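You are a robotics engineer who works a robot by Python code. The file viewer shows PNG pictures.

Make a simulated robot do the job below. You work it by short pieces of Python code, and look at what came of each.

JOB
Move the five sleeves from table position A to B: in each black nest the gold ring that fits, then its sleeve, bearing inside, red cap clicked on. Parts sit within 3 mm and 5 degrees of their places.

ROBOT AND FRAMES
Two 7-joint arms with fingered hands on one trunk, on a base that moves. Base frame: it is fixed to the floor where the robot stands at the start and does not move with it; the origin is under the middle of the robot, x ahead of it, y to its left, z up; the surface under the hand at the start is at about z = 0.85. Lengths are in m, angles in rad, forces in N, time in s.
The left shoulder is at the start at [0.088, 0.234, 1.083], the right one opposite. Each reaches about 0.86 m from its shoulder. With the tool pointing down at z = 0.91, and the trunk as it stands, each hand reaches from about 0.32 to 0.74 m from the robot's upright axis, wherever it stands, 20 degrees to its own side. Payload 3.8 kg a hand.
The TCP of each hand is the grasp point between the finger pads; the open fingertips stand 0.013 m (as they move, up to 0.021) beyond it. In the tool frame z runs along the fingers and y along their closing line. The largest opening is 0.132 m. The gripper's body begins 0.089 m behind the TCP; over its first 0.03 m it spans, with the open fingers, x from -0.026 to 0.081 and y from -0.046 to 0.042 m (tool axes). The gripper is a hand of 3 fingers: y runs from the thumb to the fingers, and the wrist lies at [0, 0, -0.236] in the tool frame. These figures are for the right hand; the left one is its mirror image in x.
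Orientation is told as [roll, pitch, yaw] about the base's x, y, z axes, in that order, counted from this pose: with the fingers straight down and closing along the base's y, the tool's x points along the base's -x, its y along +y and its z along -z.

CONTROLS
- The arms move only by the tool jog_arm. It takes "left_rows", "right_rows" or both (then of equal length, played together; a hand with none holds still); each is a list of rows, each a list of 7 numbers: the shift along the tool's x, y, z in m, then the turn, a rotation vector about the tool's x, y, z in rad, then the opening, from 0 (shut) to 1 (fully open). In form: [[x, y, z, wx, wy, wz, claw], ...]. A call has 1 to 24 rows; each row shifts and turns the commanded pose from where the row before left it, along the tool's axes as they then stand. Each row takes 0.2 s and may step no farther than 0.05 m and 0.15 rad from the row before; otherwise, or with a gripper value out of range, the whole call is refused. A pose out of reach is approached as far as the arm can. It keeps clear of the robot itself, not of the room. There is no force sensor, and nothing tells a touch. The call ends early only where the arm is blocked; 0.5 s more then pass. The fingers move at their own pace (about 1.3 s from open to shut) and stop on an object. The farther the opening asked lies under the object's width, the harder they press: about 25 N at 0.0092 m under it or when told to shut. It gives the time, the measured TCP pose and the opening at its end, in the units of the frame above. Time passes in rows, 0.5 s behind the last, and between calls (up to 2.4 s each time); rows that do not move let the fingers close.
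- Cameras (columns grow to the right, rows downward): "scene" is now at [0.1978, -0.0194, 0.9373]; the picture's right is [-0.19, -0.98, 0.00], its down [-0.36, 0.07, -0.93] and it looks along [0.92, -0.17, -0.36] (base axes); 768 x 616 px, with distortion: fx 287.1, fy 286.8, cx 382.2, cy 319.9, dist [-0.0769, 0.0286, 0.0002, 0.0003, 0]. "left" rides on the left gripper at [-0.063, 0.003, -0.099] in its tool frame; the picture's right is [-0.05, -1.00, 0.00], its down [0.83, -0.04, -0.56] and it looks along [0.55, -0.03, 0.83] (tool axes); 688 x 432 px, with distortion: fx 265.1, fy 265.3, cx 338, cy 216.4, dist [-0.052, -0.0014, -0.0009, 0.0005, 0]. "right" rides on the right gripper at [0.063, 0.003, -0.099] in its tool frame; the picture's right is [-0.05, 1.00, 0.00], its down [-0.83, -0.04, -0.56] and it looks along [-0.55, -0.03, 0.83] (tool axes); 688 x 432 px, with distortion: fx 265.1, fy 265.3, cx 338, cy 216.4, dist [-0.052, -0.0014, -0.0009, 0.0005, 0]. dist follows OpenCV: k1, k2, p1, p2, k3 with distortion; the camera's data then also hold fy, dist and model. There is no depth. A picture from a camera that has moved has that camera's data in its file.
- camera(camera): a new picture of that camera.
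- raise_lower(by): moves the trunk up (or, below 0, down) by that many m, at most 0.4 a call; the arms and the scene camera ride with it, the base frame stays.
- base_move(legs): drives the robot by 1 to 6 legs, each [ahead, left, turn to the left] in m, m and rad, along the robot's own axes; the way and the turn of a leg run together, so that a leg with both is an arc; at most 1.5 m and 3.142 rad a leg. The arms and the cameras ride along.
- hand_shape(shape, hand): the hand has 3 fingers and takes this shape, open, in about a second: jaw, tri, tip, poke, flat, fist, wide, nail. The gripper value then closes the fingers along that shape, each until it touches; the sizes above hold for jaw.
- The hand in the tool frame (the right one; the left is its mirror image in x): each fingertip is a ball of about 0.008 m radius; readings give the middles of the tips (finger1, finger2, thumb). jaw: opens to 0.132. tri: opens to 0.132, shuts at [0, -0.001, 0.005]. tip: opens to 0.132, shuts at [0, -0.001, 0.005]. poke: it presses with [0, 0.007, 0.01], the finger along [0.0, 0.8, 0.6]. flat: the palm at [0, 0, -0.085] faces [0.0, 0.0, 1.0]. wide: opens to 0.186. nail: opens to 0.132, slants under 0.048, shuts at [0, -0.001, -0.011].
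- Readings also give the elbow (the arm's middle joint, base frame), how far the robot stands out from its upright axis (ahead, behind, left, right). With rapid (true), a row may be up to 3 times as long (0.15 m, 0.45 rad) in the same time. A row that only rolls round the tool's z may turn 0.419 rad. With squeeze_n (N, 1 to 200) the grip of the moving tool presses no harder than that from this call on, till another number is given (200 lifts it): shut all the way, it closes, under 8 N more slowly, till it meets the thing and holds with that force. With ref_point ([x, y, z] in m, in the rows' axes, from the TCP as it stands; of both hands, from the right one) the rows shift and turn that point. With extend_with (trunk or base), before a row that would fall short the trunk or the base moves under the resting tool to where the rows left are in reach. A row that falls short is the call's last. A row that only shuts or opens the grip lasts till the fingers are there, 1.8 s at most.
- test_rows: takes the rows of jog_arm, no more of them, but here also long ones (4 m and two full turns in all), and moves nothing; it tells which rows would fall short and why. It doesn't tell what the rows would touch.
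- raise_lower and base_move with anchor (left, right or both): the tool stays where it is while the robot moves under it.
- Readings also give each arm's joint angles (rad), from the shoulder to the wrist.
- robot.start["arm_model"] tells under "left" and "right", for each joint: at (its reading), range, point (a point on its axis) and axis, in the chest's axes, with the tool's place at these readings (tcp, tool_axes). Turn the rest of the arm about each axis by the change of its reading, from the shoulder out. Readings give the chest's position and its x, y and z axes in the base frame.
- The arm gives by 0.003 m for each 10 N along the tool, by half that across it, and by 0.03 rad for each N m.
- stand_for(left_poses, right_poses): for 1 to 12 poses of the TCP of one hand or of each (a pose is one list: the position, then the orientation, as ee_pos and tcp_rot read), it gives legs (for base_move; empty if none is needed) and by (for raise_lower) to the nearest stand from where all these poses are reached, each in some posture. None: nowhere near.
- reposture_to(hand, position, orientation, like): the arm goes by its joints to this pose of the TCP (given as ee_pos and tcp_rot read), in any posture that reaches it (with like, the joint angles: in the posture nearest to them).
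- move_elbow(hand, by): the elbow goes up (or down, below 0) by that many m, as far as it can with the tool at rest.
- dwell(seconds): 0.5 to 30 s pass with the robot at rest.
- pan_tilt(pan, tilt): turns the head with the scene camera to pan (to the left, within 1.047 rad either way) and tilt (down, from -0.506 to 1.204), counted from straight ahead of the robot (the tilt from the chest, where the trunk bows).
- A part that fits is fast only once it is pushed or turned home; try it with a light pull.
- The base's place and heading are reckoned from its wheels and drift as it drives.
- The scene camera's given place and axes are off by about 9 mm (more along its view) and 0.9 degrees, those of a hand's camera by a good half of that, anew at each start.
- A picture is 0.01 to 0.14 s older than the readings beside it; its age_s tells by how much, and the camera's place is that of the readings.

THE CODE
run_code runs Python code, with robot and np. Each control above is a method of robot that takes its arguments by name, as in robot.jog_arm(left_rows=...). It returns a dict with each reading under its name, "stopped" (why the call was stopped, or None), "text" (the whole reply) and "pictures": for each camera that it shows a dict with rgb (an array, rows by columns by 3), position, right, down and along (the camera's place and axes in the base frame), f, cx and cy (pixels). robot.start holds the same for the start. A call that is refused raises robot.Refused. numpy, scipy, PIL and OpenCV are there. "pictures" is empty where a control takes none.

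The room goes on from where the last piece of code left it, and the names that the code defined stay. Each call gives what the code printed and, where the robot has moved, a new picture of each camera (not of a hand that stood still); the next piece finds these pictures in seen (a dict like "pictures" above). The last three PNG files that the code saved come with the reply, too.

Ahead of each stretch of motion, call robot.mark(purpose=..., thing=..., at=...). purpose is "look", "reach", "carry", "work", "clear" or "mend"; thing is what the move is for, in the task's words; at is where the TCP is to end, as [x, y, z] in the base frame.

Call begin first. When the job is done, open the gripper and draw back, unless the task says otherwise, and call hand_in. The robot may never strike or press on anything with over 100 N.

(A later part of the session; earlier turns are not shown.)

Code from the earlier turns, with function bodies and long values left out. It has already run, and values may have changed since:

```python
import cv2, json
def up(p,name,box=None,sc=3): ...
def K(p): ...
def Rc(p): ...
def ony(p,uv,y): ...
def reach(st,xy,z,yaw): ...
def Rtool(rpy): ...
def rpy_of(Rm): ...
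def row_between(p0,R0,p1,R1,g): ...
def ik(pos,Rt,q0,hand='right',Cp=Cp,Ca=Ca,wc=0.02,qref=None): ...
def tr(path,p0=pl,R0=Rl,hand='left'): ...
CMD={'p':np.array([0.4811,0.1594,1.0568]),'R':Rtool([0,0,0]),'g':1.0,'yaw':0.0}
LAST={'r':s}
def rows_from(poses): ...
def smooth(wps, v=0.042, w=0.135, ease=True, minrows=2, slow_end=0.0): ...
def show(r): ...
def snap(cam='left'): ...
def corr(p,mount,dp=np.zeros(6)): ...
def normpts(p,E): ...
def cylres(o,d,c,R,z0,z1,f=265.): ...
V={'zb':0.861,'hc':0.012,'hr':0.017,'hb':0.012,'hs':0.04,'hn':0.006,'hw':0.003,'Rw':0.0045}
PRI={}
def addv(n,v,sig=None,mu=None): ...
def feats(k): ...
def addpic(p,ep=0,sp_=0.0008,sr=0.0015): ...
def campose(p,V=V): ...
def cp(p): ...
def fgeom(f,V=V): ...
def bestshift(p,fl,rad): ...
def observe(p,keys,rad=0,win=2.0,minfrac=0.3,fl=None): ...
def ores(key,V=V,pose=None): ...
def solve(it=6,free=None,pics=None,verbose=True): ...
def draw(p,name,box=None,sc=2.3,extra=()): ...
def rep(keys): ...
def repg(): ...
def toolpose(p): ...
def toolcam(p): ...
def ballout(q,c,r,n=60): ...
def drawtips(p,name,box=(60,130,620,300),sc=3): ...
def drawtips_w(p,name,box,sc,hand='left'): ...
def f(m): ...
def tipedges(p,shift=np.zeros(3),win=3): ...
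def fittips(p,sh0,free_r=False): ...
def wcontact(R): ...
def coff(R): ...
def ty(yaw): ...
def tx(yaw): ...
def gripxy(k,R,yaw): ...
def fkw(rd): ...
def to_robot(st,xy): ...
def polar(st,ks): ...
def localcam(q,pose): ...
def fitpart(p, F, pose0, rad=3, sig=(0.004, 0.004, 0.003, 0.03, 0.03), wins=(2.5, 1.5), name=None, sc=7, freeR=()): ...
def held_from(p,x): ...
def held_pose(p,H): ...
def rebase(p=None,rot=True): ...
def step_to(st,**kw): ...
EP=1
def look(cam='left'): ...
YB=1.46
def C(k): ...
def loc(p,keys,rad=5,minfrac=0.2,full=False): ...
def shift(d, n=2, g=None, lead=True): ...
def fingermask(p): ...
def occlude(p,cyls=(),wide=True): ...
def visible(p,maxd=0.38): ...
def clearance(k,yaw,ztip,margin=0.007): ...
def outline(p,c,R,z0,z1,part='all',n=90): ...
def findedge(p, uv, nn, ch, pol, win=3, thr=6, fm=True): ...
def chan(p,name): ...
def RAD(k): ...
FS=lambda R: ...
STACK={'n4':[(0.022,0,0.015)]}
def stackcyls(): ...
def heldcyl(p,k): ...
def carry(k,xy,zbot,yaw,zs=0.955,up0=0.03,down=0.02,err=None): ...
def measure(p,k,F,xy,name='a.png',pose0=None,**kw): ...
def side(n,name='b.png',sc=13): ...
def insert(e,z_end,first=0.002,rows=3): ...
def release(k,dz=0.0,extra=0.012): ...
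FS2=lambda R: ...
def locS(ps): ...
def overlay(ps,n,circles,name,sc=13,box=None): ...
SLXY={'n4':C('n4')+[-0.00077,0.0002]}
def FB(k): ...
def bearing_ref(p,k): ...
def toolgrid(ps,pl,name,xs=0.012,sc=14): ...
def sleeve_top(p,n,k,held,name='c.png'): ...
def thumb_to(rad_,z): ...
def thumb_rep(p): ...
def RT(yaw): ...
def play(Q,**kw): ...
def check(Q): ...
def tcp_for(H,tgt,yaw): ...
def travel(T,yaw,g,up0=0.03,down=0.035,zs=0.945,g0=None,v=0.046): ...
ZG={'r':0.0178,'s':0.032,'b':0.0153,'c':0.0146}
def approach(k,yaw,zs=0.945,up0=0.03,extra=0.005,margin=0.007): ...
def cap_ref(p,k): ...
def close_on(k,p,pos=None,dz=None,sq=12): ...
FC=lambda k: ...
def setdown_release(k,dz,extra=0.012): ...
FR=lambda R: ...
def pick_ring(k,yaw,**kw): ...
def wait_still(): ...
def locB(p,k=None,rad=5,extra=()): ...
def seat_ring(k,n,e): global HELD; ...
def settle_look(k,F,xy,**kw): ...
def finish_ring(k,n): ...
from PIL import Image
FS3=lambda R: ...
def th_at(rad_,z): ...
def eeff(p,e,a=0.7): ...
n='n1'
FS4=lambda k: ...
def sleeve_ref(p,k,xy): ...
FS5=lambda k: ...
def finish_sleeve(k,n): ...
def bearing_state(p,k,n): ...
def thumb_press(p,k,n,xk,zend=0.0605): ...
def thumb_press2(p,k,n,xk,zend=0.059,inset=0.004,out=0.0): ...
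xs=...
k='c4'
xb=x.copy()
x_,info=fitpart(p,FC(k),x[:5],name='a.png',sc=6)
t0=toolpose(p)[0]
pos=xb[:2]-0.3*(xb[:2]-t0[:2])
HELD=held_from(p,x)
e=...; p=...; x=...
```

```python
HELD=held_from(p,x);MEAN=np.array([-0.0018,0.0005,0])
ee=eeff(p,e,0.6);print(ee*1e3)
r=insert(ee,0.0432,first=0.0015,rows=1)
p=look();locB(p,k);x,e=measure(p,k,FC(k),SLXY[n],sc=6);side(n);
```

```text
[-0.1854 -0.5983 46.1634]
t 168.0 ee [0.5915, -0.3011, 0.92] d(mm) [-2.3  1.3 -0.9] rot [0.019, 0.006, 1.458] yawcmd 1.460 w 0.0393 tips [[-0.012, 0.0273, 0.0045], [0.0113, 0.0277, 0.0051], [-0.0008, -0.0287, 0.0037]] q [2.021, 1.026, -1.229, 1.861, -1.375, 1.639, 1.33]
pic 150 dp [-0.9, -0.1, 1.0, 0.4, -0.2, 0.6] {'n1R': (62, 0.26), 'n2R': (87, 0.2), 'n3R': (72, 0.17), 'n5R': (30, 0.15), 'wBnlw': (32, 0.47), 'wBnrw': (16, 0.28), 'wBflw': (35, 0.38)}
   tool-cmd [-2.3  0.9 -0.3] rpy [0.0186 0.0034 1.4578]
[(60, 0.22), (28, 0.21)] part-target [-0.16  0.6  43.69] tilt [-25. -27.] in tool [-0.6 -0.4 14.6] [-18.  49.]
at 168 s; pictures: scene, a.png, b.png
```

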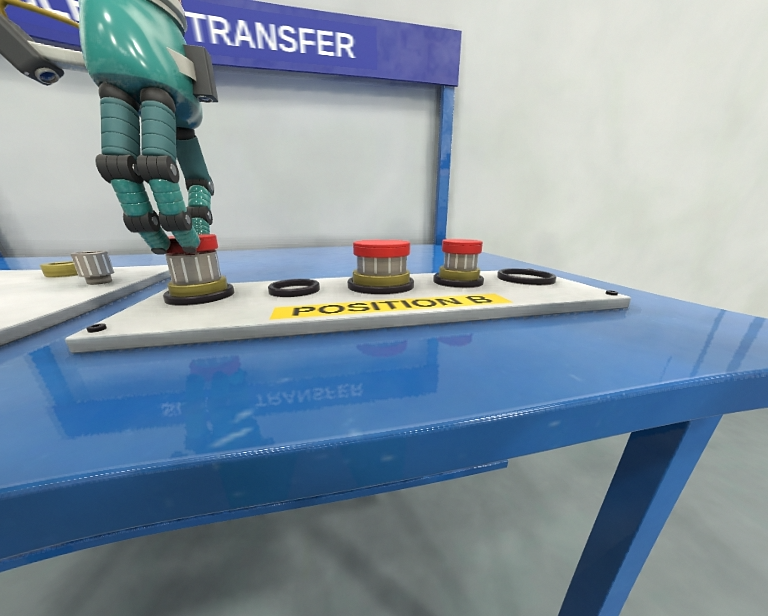

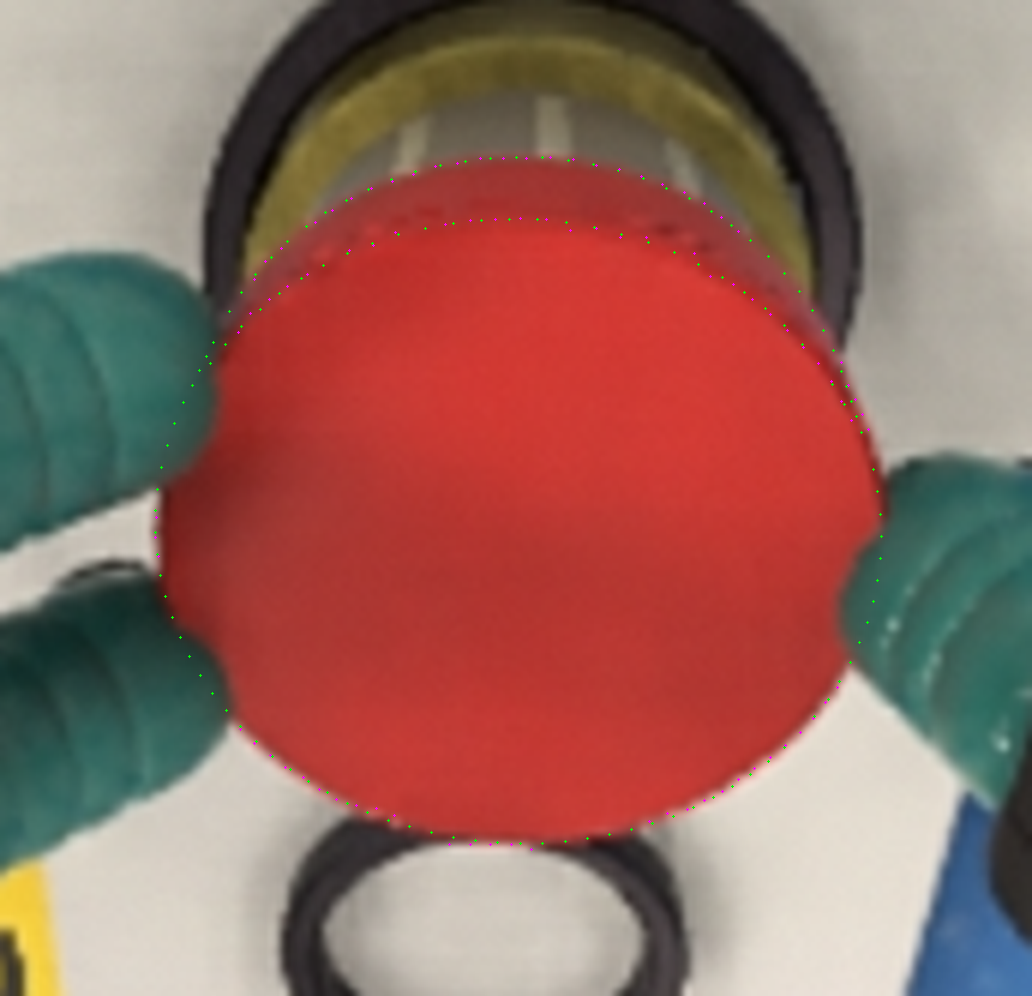

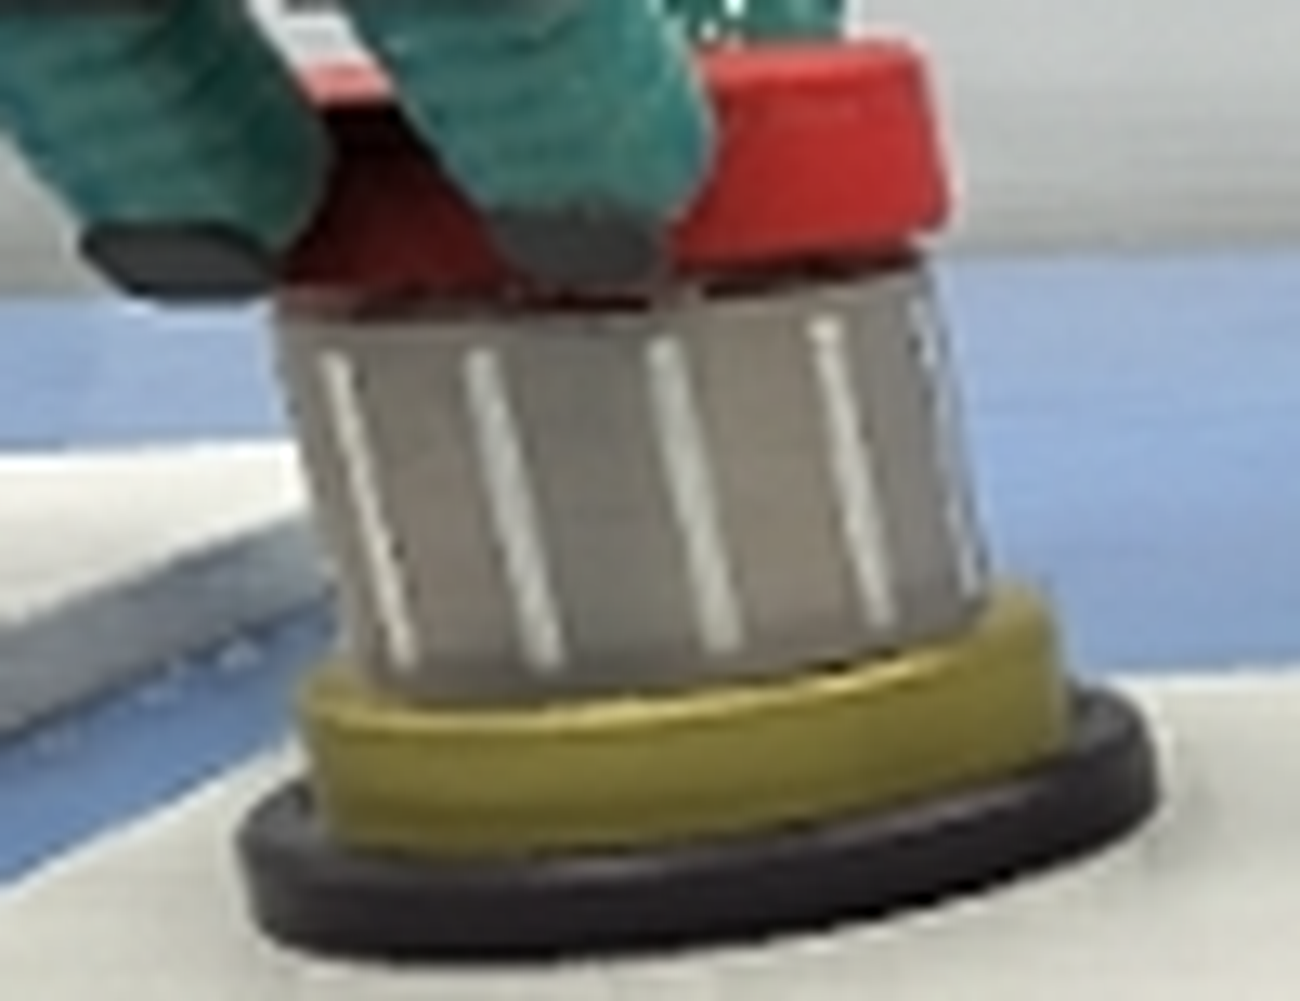

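```python
robot.mark(purpose='work',thing='red cap',at=[round(float(v),3) for v in CMD['p']-[0,0,0.0095]])
r=insert(np.array([-0.0001,0.0007,e[2]]),0.034,first=0.0005,rows=3)
p=look();locB(p,k);x,e=measure(p,k,FC(k),SLXY[n],sc=6)
if e[2]<0.038 and np.abs(x[3:5]).max()<0.05:
    r=play(shift([0,0,-0.008],4),squeeze_n=22)
    p=look();locB(p,k);x,e=measure(p,k,FC(k),SLXY[n],sc=6)
side(n);
```

```text
t 169.1 ee [0.5922, -0.302, 0.9111] d(mm) [-1.7  1.1 -0.1] rot [0.021, 0.006, 1.458] yawcmd 1.460 w 0.0393 tips [[-0.012, 0.0273, 0.0045], [0.0113, 0.0277, 0.0051], [-0.0008, -0.0287, 0.0037]] q [2.005, 1.021, -1.236, 1.866, -1.391, 1.625, 1.332]
pic 152 dp [-1.0, -0.9, -0.0, 1.3, 0.1, 1.0] {'n1R': (59, 0.26), 'n2R': (102, 0.14), 'n3R': (72, 0.15), 'n5R': (28, 0.17), 'wBnlw': (34, 0.4), 'wBflw': (37, 0.45)}
   tool-cmd [-2.6  1.1 -0.2] rpy [0.0185 0.0032 1.4577]
[(54, 0.19), (27, 0.43)] part-target [-0.45  0.16 34.38] tilt [-17. -25.] in tool [-0.7 -0.2 14.3] [-11.  45.]
t 170.2 ee [0.5912, -0.3019, 0.9067] d(mm) [-2.7  1.2  3.5] rot [0.016, 0.008, 1.457] yawcmd 1.460 w 0.0388 tips [[-0.012, 0.0273, 0.0054], [0.0116, 0.0266, 0.0052], [-0.0004, -0.0275, 0.0036]] q [1.998, 1.021, -1.237, 1.868, -1.401, 1.618, 1.333]
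pic 153 dp [-0.3, 0.5, 0.1, -0.3, 0.1, 0.4] {'n1R': (58, 0.24), 'n2R': (109, 0.17), 'n3R': (73, 0.13), 'n5R': (21, 0.2), 'wBnlw': (34, 0.41), 'wBflw': (38, 0.5)}
   tool-cmd [-2.4  0.8  5. ] rpy [0.0147 0.0048 1.4582]
[(53, 0.2), (26, 0.38)] part-target [-0.17 -0.23 32.91] tilt [-20. -25.] in tool [-0.7 -0.3 12.9] [-13.  41.]
at 170 s; pictures: scene, left, a.png, b.png
```

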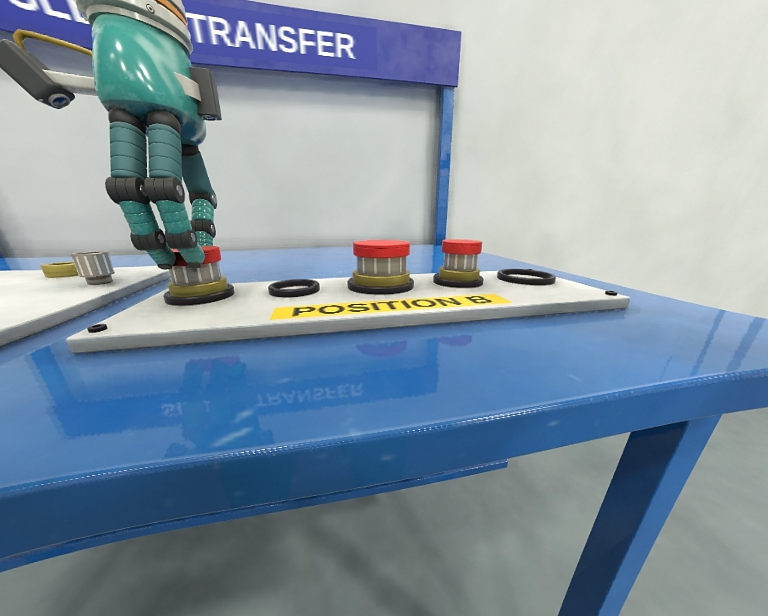

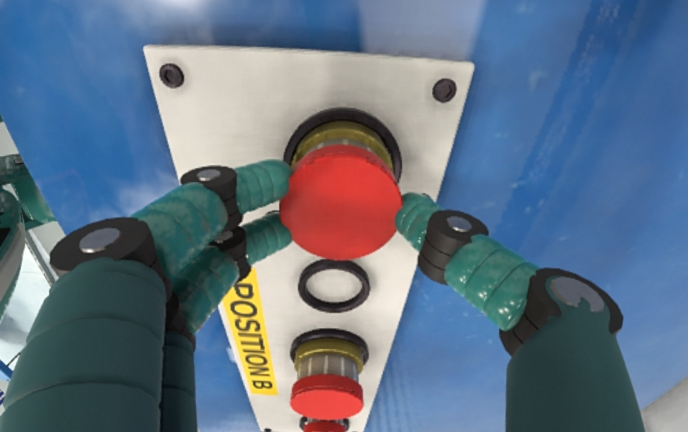

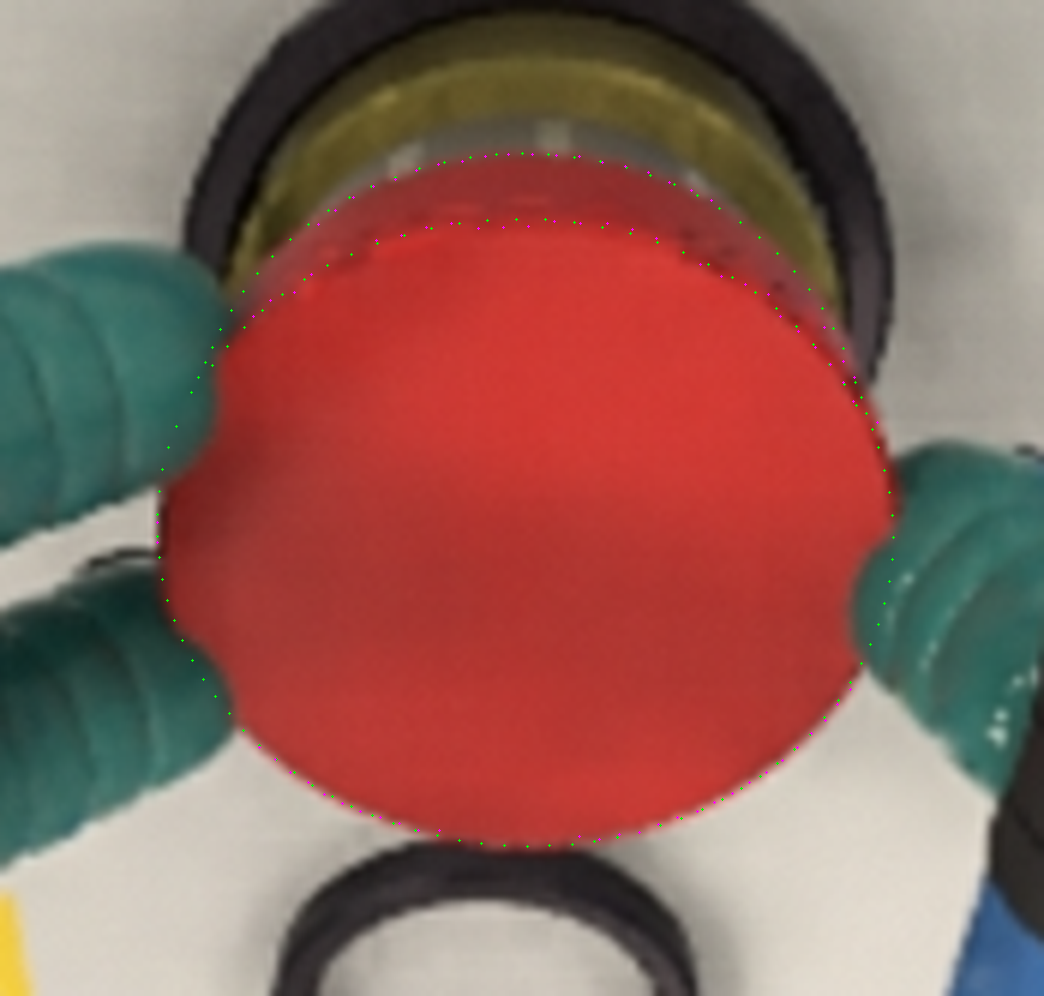

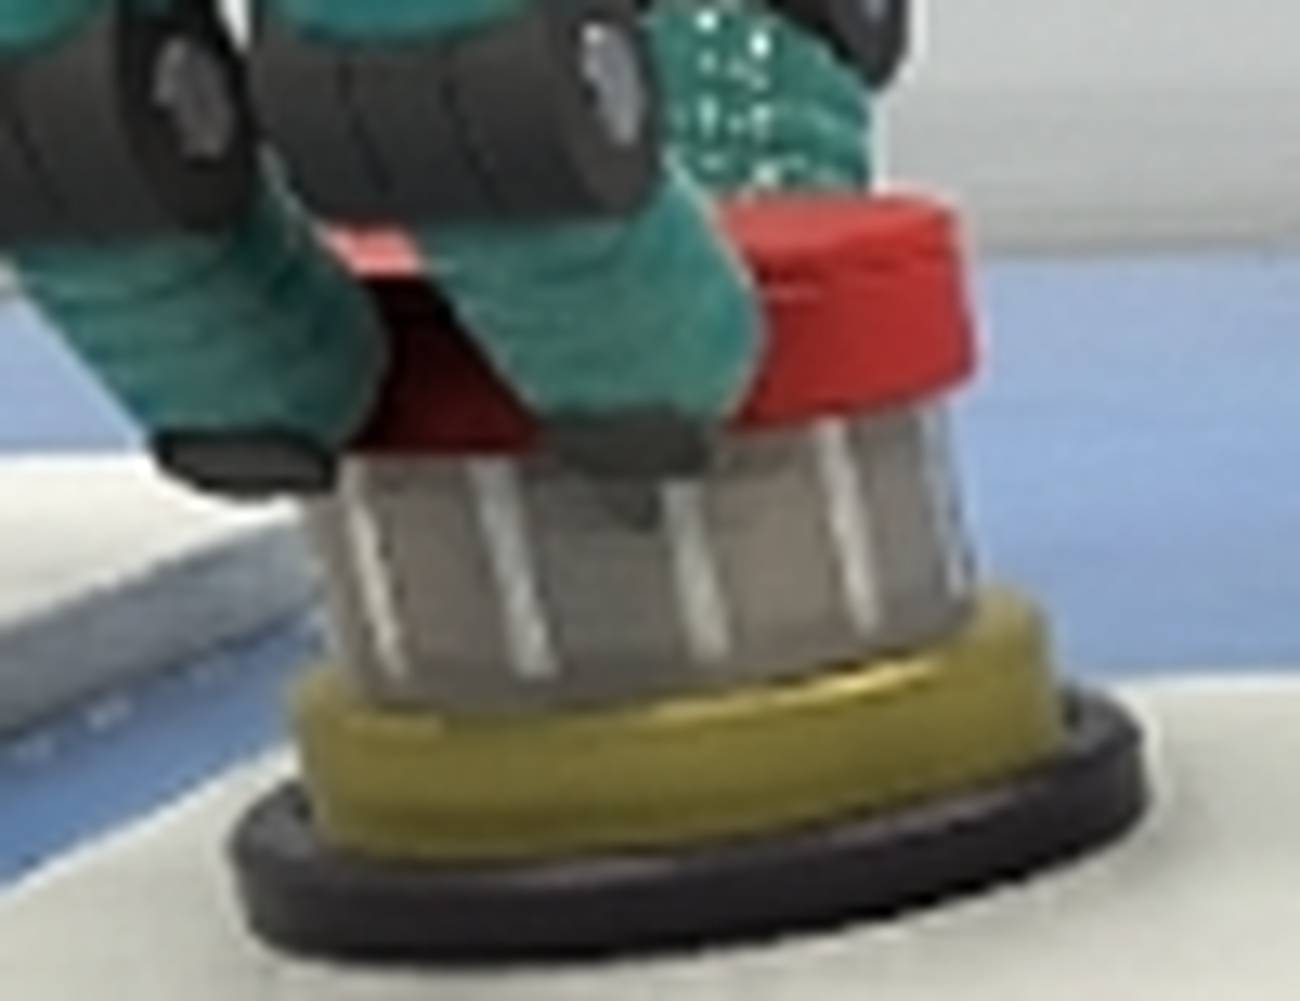

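```python
r=play(shift([0,0,0.0105],3))
p=look();locB(p,k);x,e=measure(p,k,FC(k),SLXY[n],sc=6);side(n);
```

```text
t 171.1 ee [0.5926, -0.3015, 0.9125] d(mm) [-1.3  1.6 -1.2] rot [0.019, 0.005, 1.459] yawcmd 1.460 w 0.0385 tips [[-0.012, 0.0273, 0.0054], [0.0116, 0.0266, 0.0052], [-0.0004, -0.0275, 0.0036]] q [2.007, 1.023, -1.232, 1.866, -1.389, 1.628, 1.333]
pic 155 dp [-1.0, -0.2, -0.1, 0.3, 0.0, 1.4] {'n1R': (60, 0.27), 'n2R': (98, 0.19), 'n3R': (72, 0.18), 'n5R': (29, 0.16), 'wBnlw': (34, 0.45), 'wBflw': (37, 0.44)}
   tool-cmd [-2.6  1.4 -0.6] rpy [0.0181 0.0033 1.4577]
[(54, 0.18), (28, 0.26)] part-target [-0.28  0.22 36.44] tilt [-20. -29.] in tool [-0.5 -0.5 14.3] [-13.  49.]
at 171 s; pictures: scene, left, a.png, b.png
```

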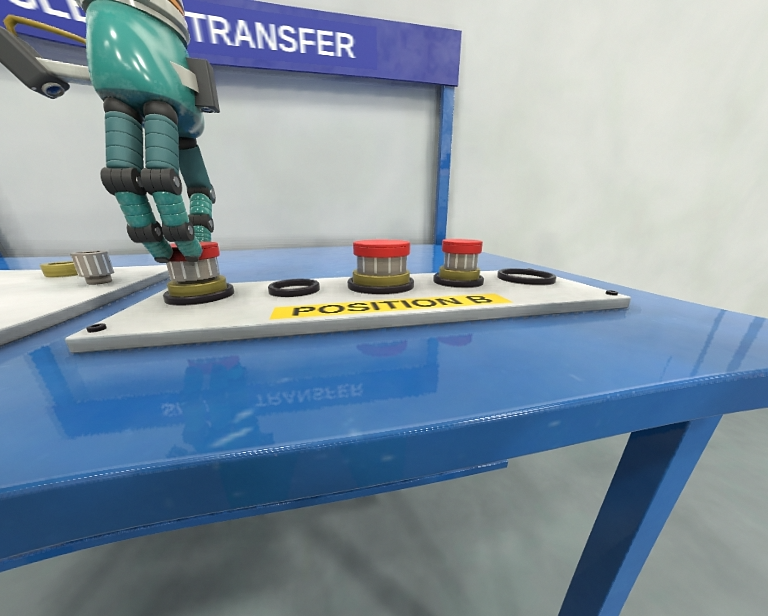

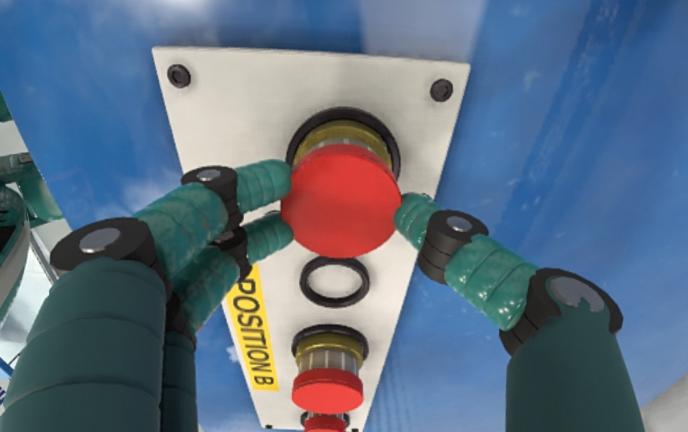

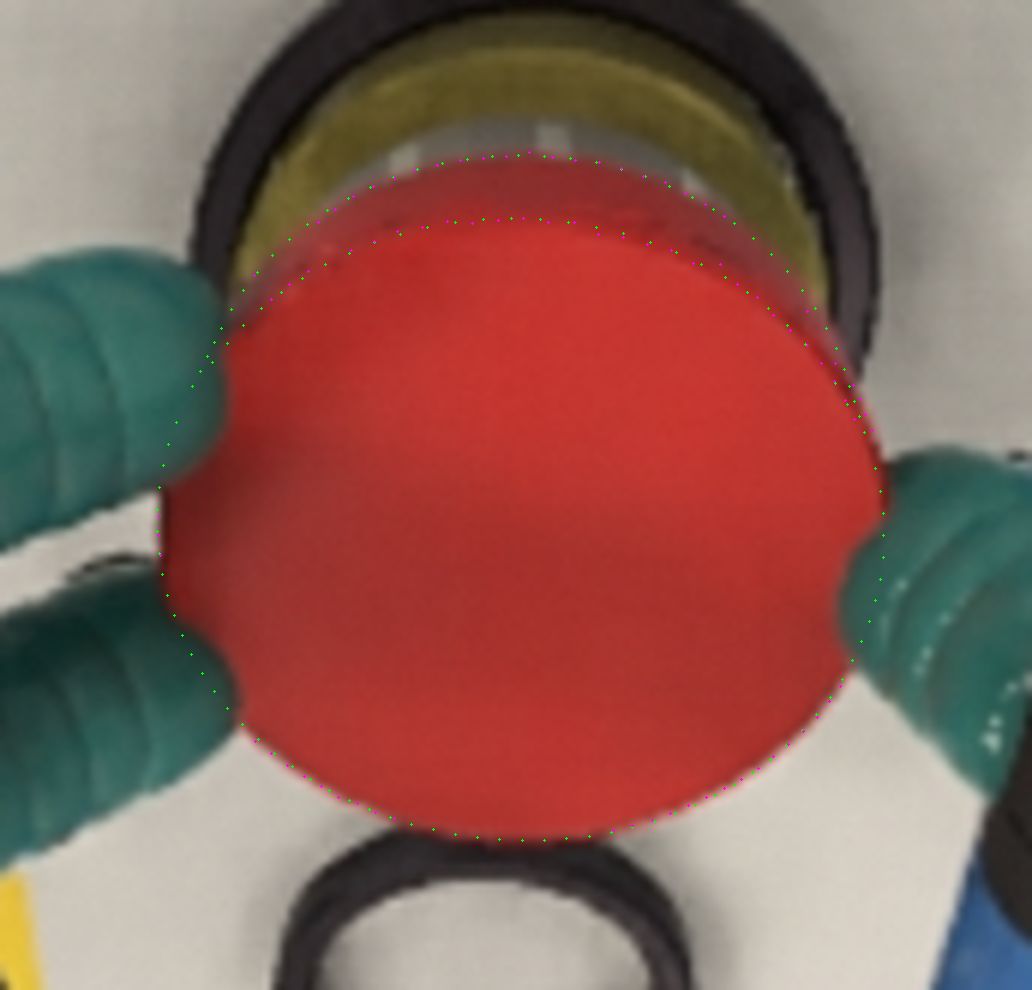

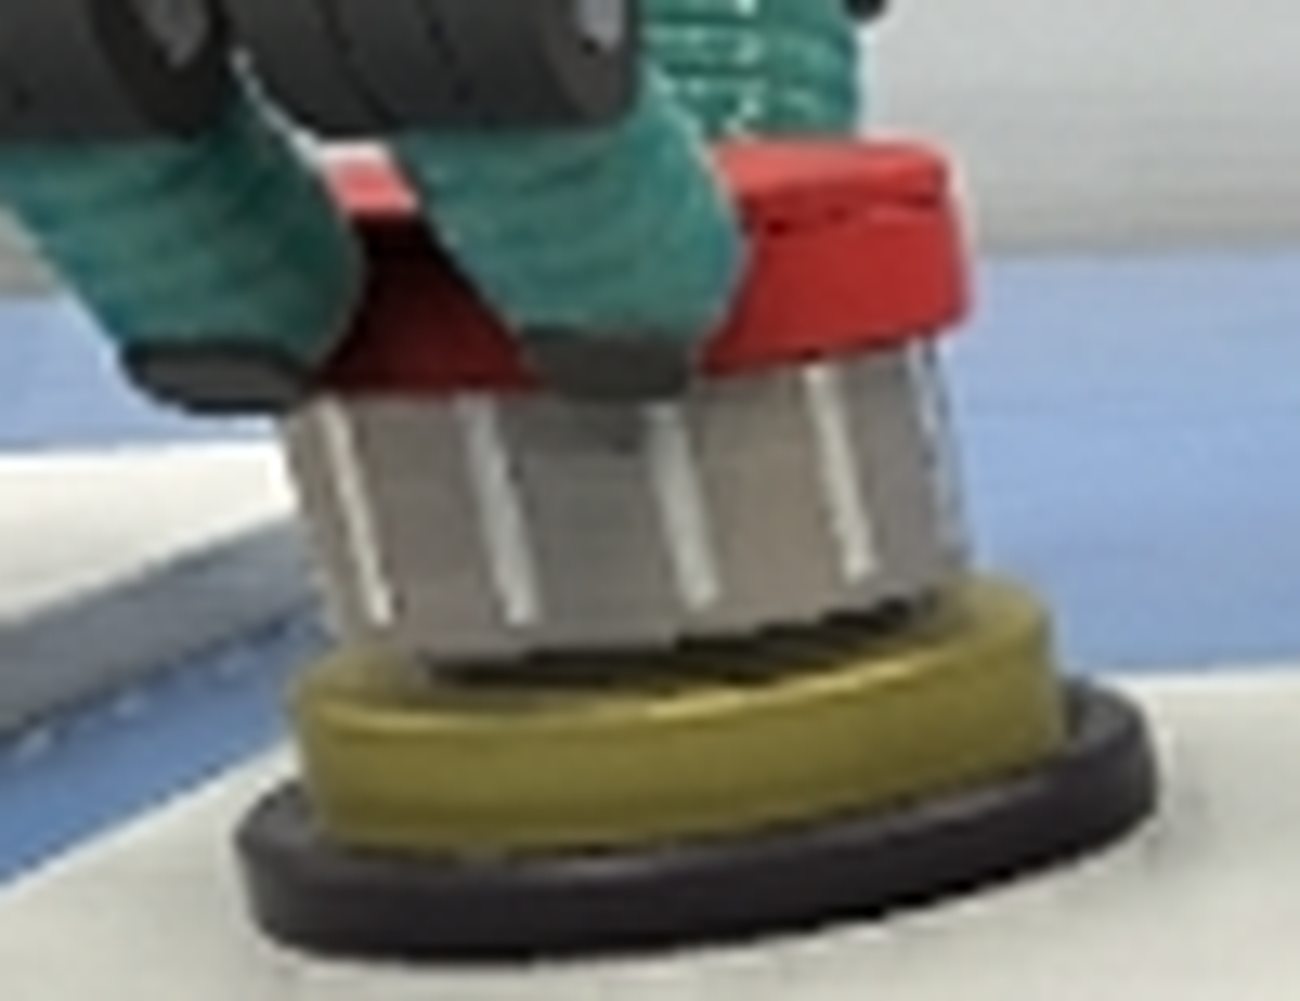

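```python
p=setdown_release(k,-0.0045);STACK[n].append((RAD(k),0.033,0.045));p=look();locB(p)
x,e=measure(p,k,FC(k),C(n),pose0=[*SLXY[n],V['zb']+0.0335,0,0],sc=6);ps=side(n);
print(LAST['r']['text'])
print({a:(round(V[a],5),PRI.get(a)) for a in V if a[0]=='e'},EP)
print({w:C(w).round(3) for w in ('wAnrw','wBnlw','wBnrw','wBflw','wBfrw') if w+'.x' in V},[a for a in V if a[0]=='w'])
```

```text
t 171.7 ee [0.592, -0.3018, 0.9082] d(mm) [-1.9  1.3 -1. ] rot [0.019, 0.005, 1.459] yawcmd 1.460 w 0.0384 tips [[-0.012, 0.0273, 0.0054], [0.0116, 0.0266, 0.0052], [-0.0004, -0.0275, 0.0036]] q [2.0, 1.019, -1.234, 1.868, -1.396, 1.623, 1.335]
t 172.9 ee [0.5919, -0.3022, 0.9077] d(mm) [-2.   0.9 -1.5] rot [0.019, 0.005, 1.459] yawcmd 1.460 w 0.0582 tips [[-0.0116, 0.0373, 0.0051], [0.0119, 0.0375, 0.0053], [0.0002, -0.0382, 0.0043]] q [2.0, 1.019, -1.236, 1.868, -1.396, 1.623, 1.335]
pic 158 dp [0.6, -0.3, -0.1, -2.1, -0.5, 0.2] {'n1R': (66, 0.22), 'n2R': (104, 0.17), 'n3R': (72, 0.19), 'wBnlw': (35, 0.49), 'wBflw': (38, 0.46)}
   tool-cmd [-2.8  0.3 -0.2] rpy [0.0203 0.0033 1.4569]
[(81, 0.13), (22, 0.4)] part-target [-0.46  0.02 33.78] tilt [17. -3.] in tool [-1.5 -0.8 12.9] [20. 22.]
time: 172.9
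left_ee_pos: [0.5919, -0.3022, 0.9077]
left_tcp_rot: [0.019, 0.005, 1.459]
left_grip_width: 0.0582
left_shape: jaw
left_fingertips: [[-0.0116, 0.0373, 0.0051], [0.0119, 0.0375, 0.0053], [0.0002, -0.0382, 0.0043]]
left_joint angles: [2.0, 1.019, -1.236, 1.868, -1.396, 1.623, 1.335]
left_elbow: [0.5301, -0.0127, 1.124]
right_ee_pos: [0.281, -0.8245, 1.0789]
right_tcp_rot: [0.001, -0.003, -0.838]
right_grip_width: 0.132
right_shape: jaw
right_fingertips: [[0.0119, 0.074, 0.0053], [-0.0118, 0.0744, 0.0051], [0.001, -0.0747, 0.0044]]
right_joint angles: [-1.054, 1.485, 2.11, 2.044, -1.009, 2.014, 2.695]
right_elbow: [0.023, -0.8746, 1.1741]
left joints allow a turn about the tool's z of: [4.363, -1.745]
trunk travel left (down, up): [-0.374, 0.108]
robot x, y, heading: [0.1067, -0.3392, -0.145]
stands out: [0.548, 0.28, 0.442, 0.618]
chest position: [0.1488, -0.3423, 1.0721]
chest axes: [[0.8826, -0.126, -0.4529], [0.1413, 0.99, 0.0], [0.4483, -0.064, 0.8916]]
head pan, tilt: [-0.187, 0.372]
{'e0.0': (np.float64(0.00055), (0, 0.02)), 'e0.1': (np.float64(-0.00197), (0, 0.02)), 'e0.2': (np.float64(0.00094), (0, 0.03)), 'e1.0': (np.float64(0.0), (0.0, 1e-07)), 'e1.1': (np.float64(-0.0), (0.0, 1e-07)), 'e1.2': (np.float64(-0.0), (0.0, 1e-07))} 1
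{} ['wAfl.x', 'wAfl.y', 'wAnr.x', 'wAnr.y', 'wAnl.x', 'wAnl.y', 'wAfr.x', 'wAfr.y', 'wBnl.x', 'wBnl.y', 'wBfl.x', 'wBfl.y', 'wBnr.x', 'wBnr.y', 'wBfr.x', 'wBfr.y']
at 173 s; pictures: scene, left, a.png, b.png
```

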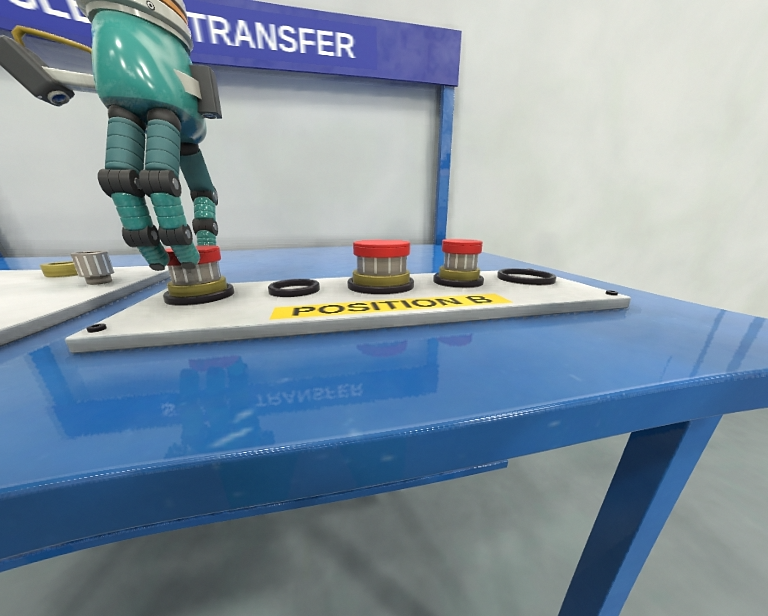

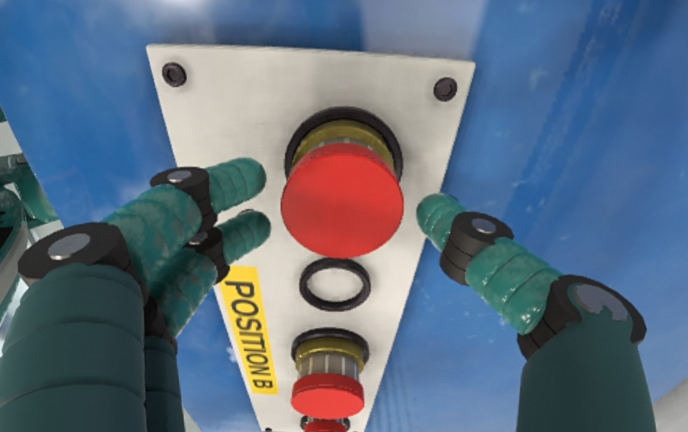

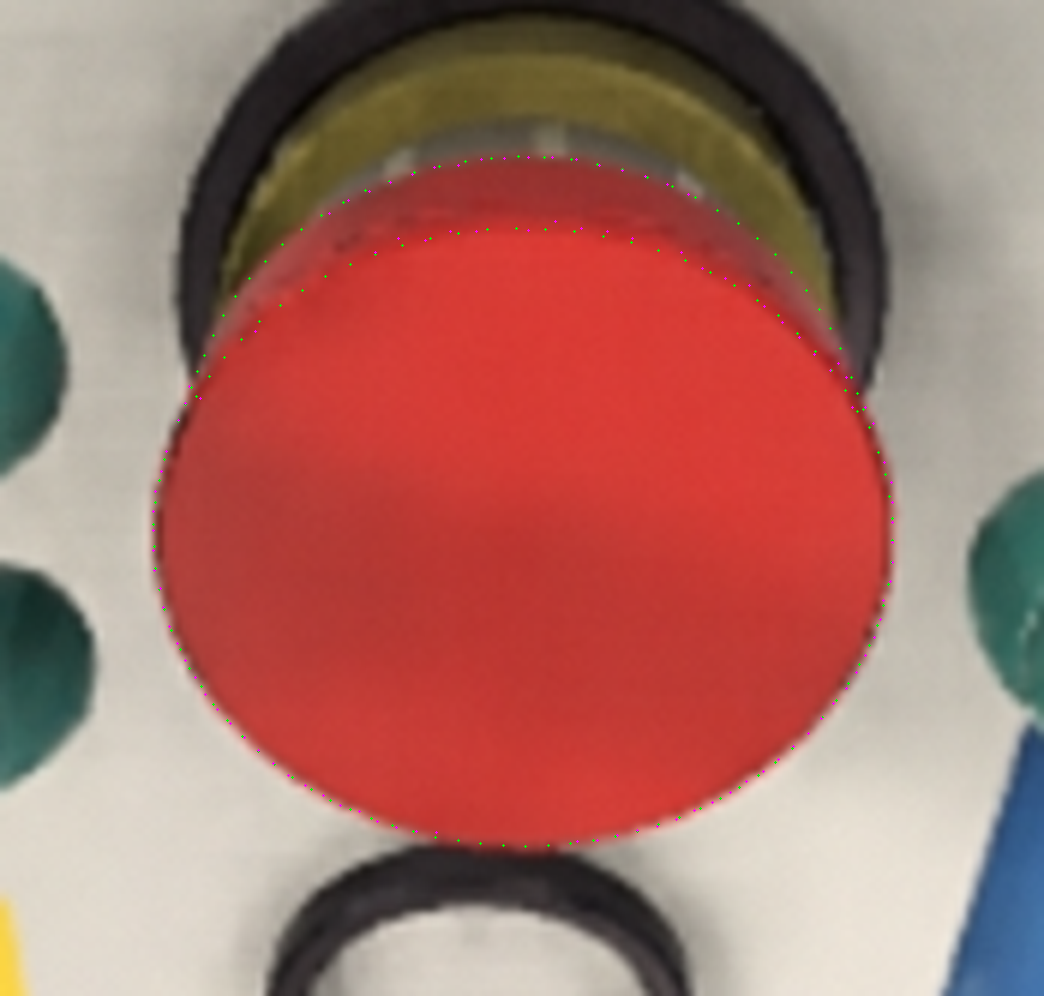

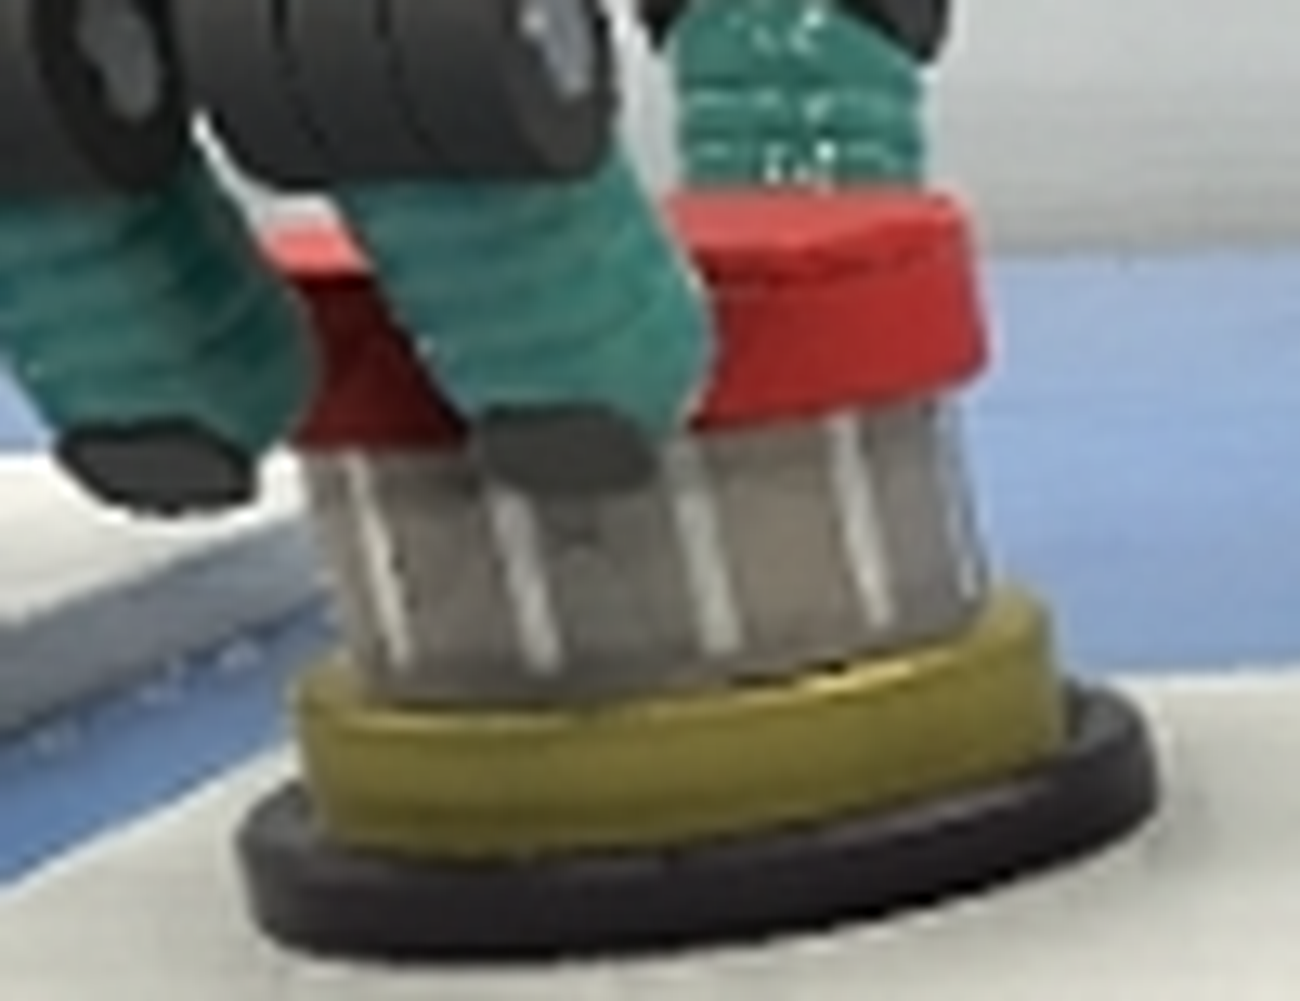

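```python
pr=robot.camera(camera='right')['pictures']['right']
Image.fromarray(pr['rgb']).resize((1376,864),Image.LANCZOS).save('a.png')
p0=robot.start['pictures']
Image.fromarray(np.vstack([p0['left']['rgb'],p0['right']['rgb']])).save('b.png');Image.fromarray(p0['scene']['rgb']).save('c.png')
print(ps['position'],pr['position'],pr['along'],pr['right'],pr['down'])
q=cp(ps)
def onplane(q,uv,z):
    N=normpts(ps,np.array(uv,float))@Rc(q);o=np.array(q['position']);return o+N*((z-o[2])/N[:,2])[:,None]
print(onplane(q,[[0,527],[200,487],[400,446],[600,403],[760,371]],0.85).round(3))
polar([0.152,-0.307,-0.3],['r4','s4','b5','c1','n2','r1','s3','b2','c3','n5']);polar([0.1067,-0.3392,-0.145],['r4','s4','b5','c1','n2','r1','s3','b2','c3','n5'])
print(robot.start['text'][:1500])
```

```text
[ 0.3004 -0.3836  0.9355] [ 0.2419 -0.7771  1.1756] [ 0.3493 -0.434  -0.8305] [ 0.7783  0.6278 -0.0007] [ 0.5217 -0.6461  0.5571]
[[ 0.379 -0.298  0.85 ]
 [ 0.374 -0.349  0.85 ]
 [ 0.371 -0.419  0.85 ]
 [ 0.364 -0.519  0.85 ]
 [ 0.356 -0.637  0.85 ]]
r4 0.479 20 | s4 0.403 9 | b5 0.562 40 | c1 0.479 60 | n2 0.394 -28 | r1 0.416 38 | s3 0.336 46 | b2 0.603 46 | c3 0.530 49 | n5 0.596 -48 | 
r4 0.557 12 | s4 0.479 3 | b5 0.638 30 | c1 0.545 46 | n2 0.445 -29 | r1 0.493 27 | s3 0.411 33 | b2 0.676 35 | c3 0.603 37 | n5 0.623 -50 | 
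time: 0.0
left_ee_pos: [0.4816, 0.1591, 1.057]
left_tcp_rot: [0.0, -0.001, 0.0]
left_grip_width: 0.1319
left_shape: jaw
left_fingertips: [[-0.0122, 0.074, 0.0051], [0.0118, 0.0735, 0.0056], [0.0, -0.0749, 0.0039]]
left_joint angles: [2.075, 1.084, -0.916, 1.707, -1.281, 2.002, -0.377]
left_elbow: [0.3572, 0.3942, 1.1617]
right_ee_pos: [0.3805, -0.2194, 1.0791]
right_tcp_rot: [0.0, 0.001, 0.001]
right_grip_width: 0.132
right_shape: jaw
right_fingertips: [[0.0119, 0.074, 0.0053], [-0.0118, 0.0744, 0.0051], [0.001, -0.0747, 0.0044]]
right_joint angles: [0.314, 2.55, 0.56, 1.922, -0.616, 1.45, 2.32]
right_elbow: [0.1514, -0.4109, 1.3248]
trunk travel left (down, up): [-0.375, 0.107]
robot x, y, heading: [0.0007, -0.0008, -0.003]
stands out: [0.569, 0.28, 0.47, 0.488]
chest position: [0.0402, 0.0015, 1.0745]
chest axes: [[0.8929, 0.0, -0.4503], [0.0, 1.0, 0.0], [0.4503, 0.0, 0.8929]]
head pan, tilt: [-0.187, 0.372]
at 173 s; pictures: a.png, b.png, c.png
```

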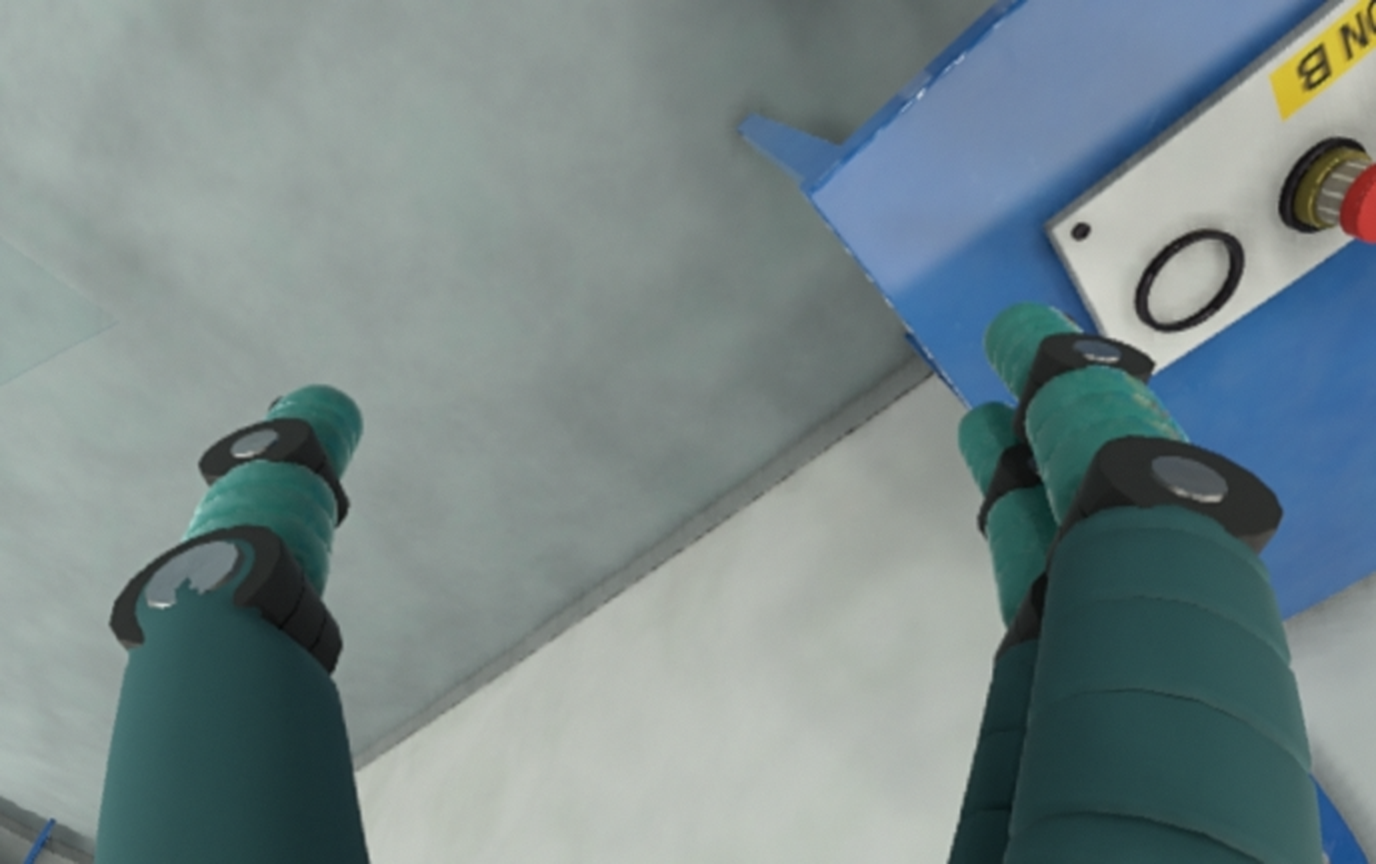

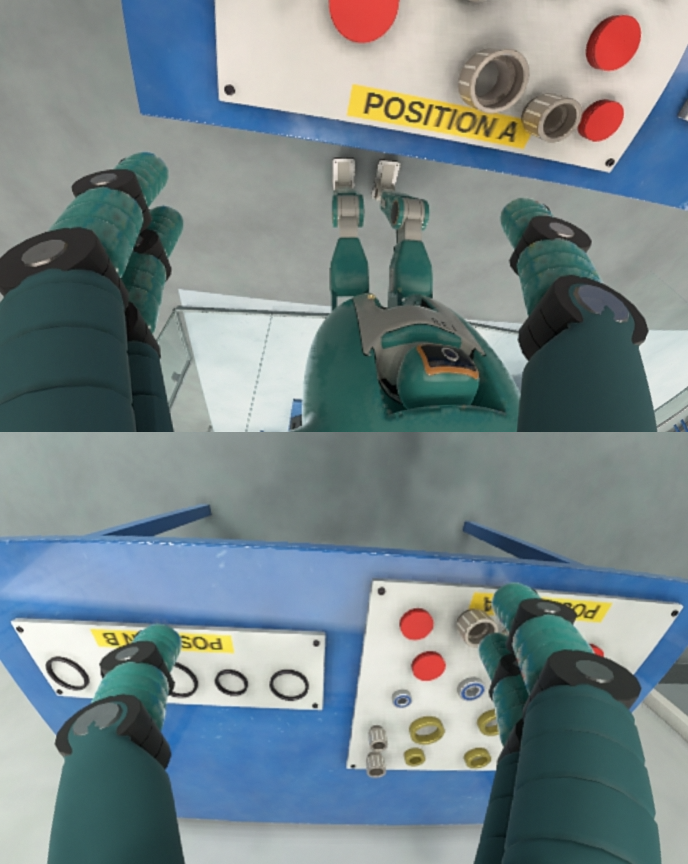

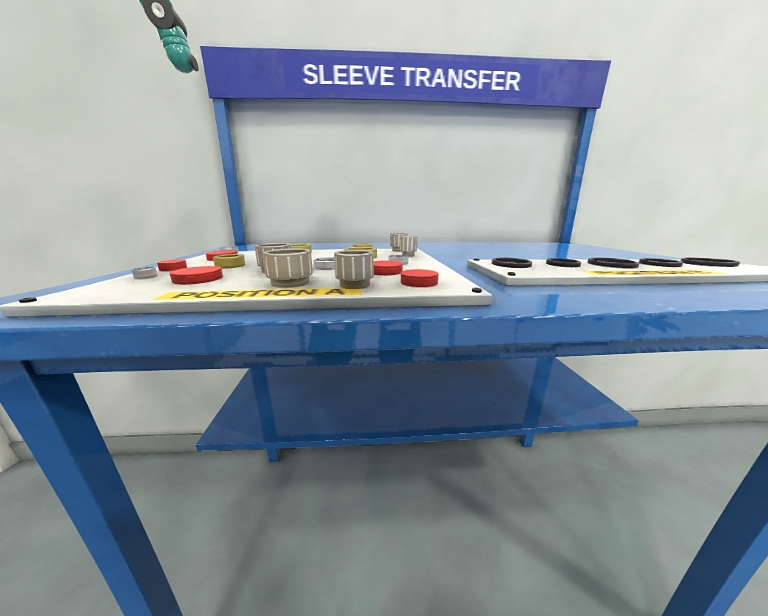

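```python
q0=p0['left'];K=np.array([[265.1,0,338],[0,265.3,216.4],[0,0,1]]);D=np.array([-0.052,-0.0014,-0.0009,0.0005,0])
o=np.array(q0['position']);Rm=np.array([q0['right'],q0['down'],q0['along']]);print(o)
for uv in ([380,293],[345,297],[430,300],[450,345],[440,375],[400,325],[348,192],[412,198],[343,160]):
    nrm=cv2.undistortPoints(np.array([[uv]],float),K,D)[0,0];d=np.r_[nrm,1]@Rm
    print(uv,[ (o+d*(z-o[2])/d[2]).round(3) for z in (0.94,0.85,0.80)])
up(dict(rgb=q0['rgb']),'a.png',(280,140,540,432),4)
```

```text
[0.5437 0.163  1.1562]
[380, 293] [array([0.289, 0.098, 0.94 ]), array([0.184, 0.071, 0.85 ]), array([0.125, 0.056, 0.8  ])]
[345, 297] [array([0.28 , 0.141, 0.94 ]), array([0.17 , 0.131, 0.85 ]), array([0.109, 0.126, 0.8  ])]
[430, 300] [array([0.279, 0.033, 0.94 ]), array([ 0.169, -0.021,  0.85 ]), array([ 0.107, -0.051,  0.8  ])]
[450, 345] [array([ 0.176, -0.025,  0.94 ]), array([ 0.023, -0.103,  0.85 ]), array([-0.062, -0.146,  0.8  ])]
[440, 375] [array([ 0.082, -0.037,  0.94 ]), array([-0.111, -0.12 ,  0.85 ]), array([-0.218, -0.166,  0.8  ])]
[400, 325] [array([0.225, 0.061, 0.94 ]), array([0.092, 0.019, 0.85 ]), array([ 0.018, -0.005,  0.8  ])]
[348, 192] [array([0.427, 0.148, 0.94 ]), array([0.378, 0.141, 0.85 ]), array([0.351, 0.138, 0.8  ])]
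[412, 198] [array([0.424, 0.087, 0.94 ]), array([0.374, 0.056, 0.85 ]), array([0.346, 0.038, 0.8  ])]
[343, 160] [array([0.458, 0.154, 0.94 ]), array([0.422, 0.151, 0.85 ]), array([0.402, 0.149, 0.8  ])]
at 173 s; pictures: a.png
```

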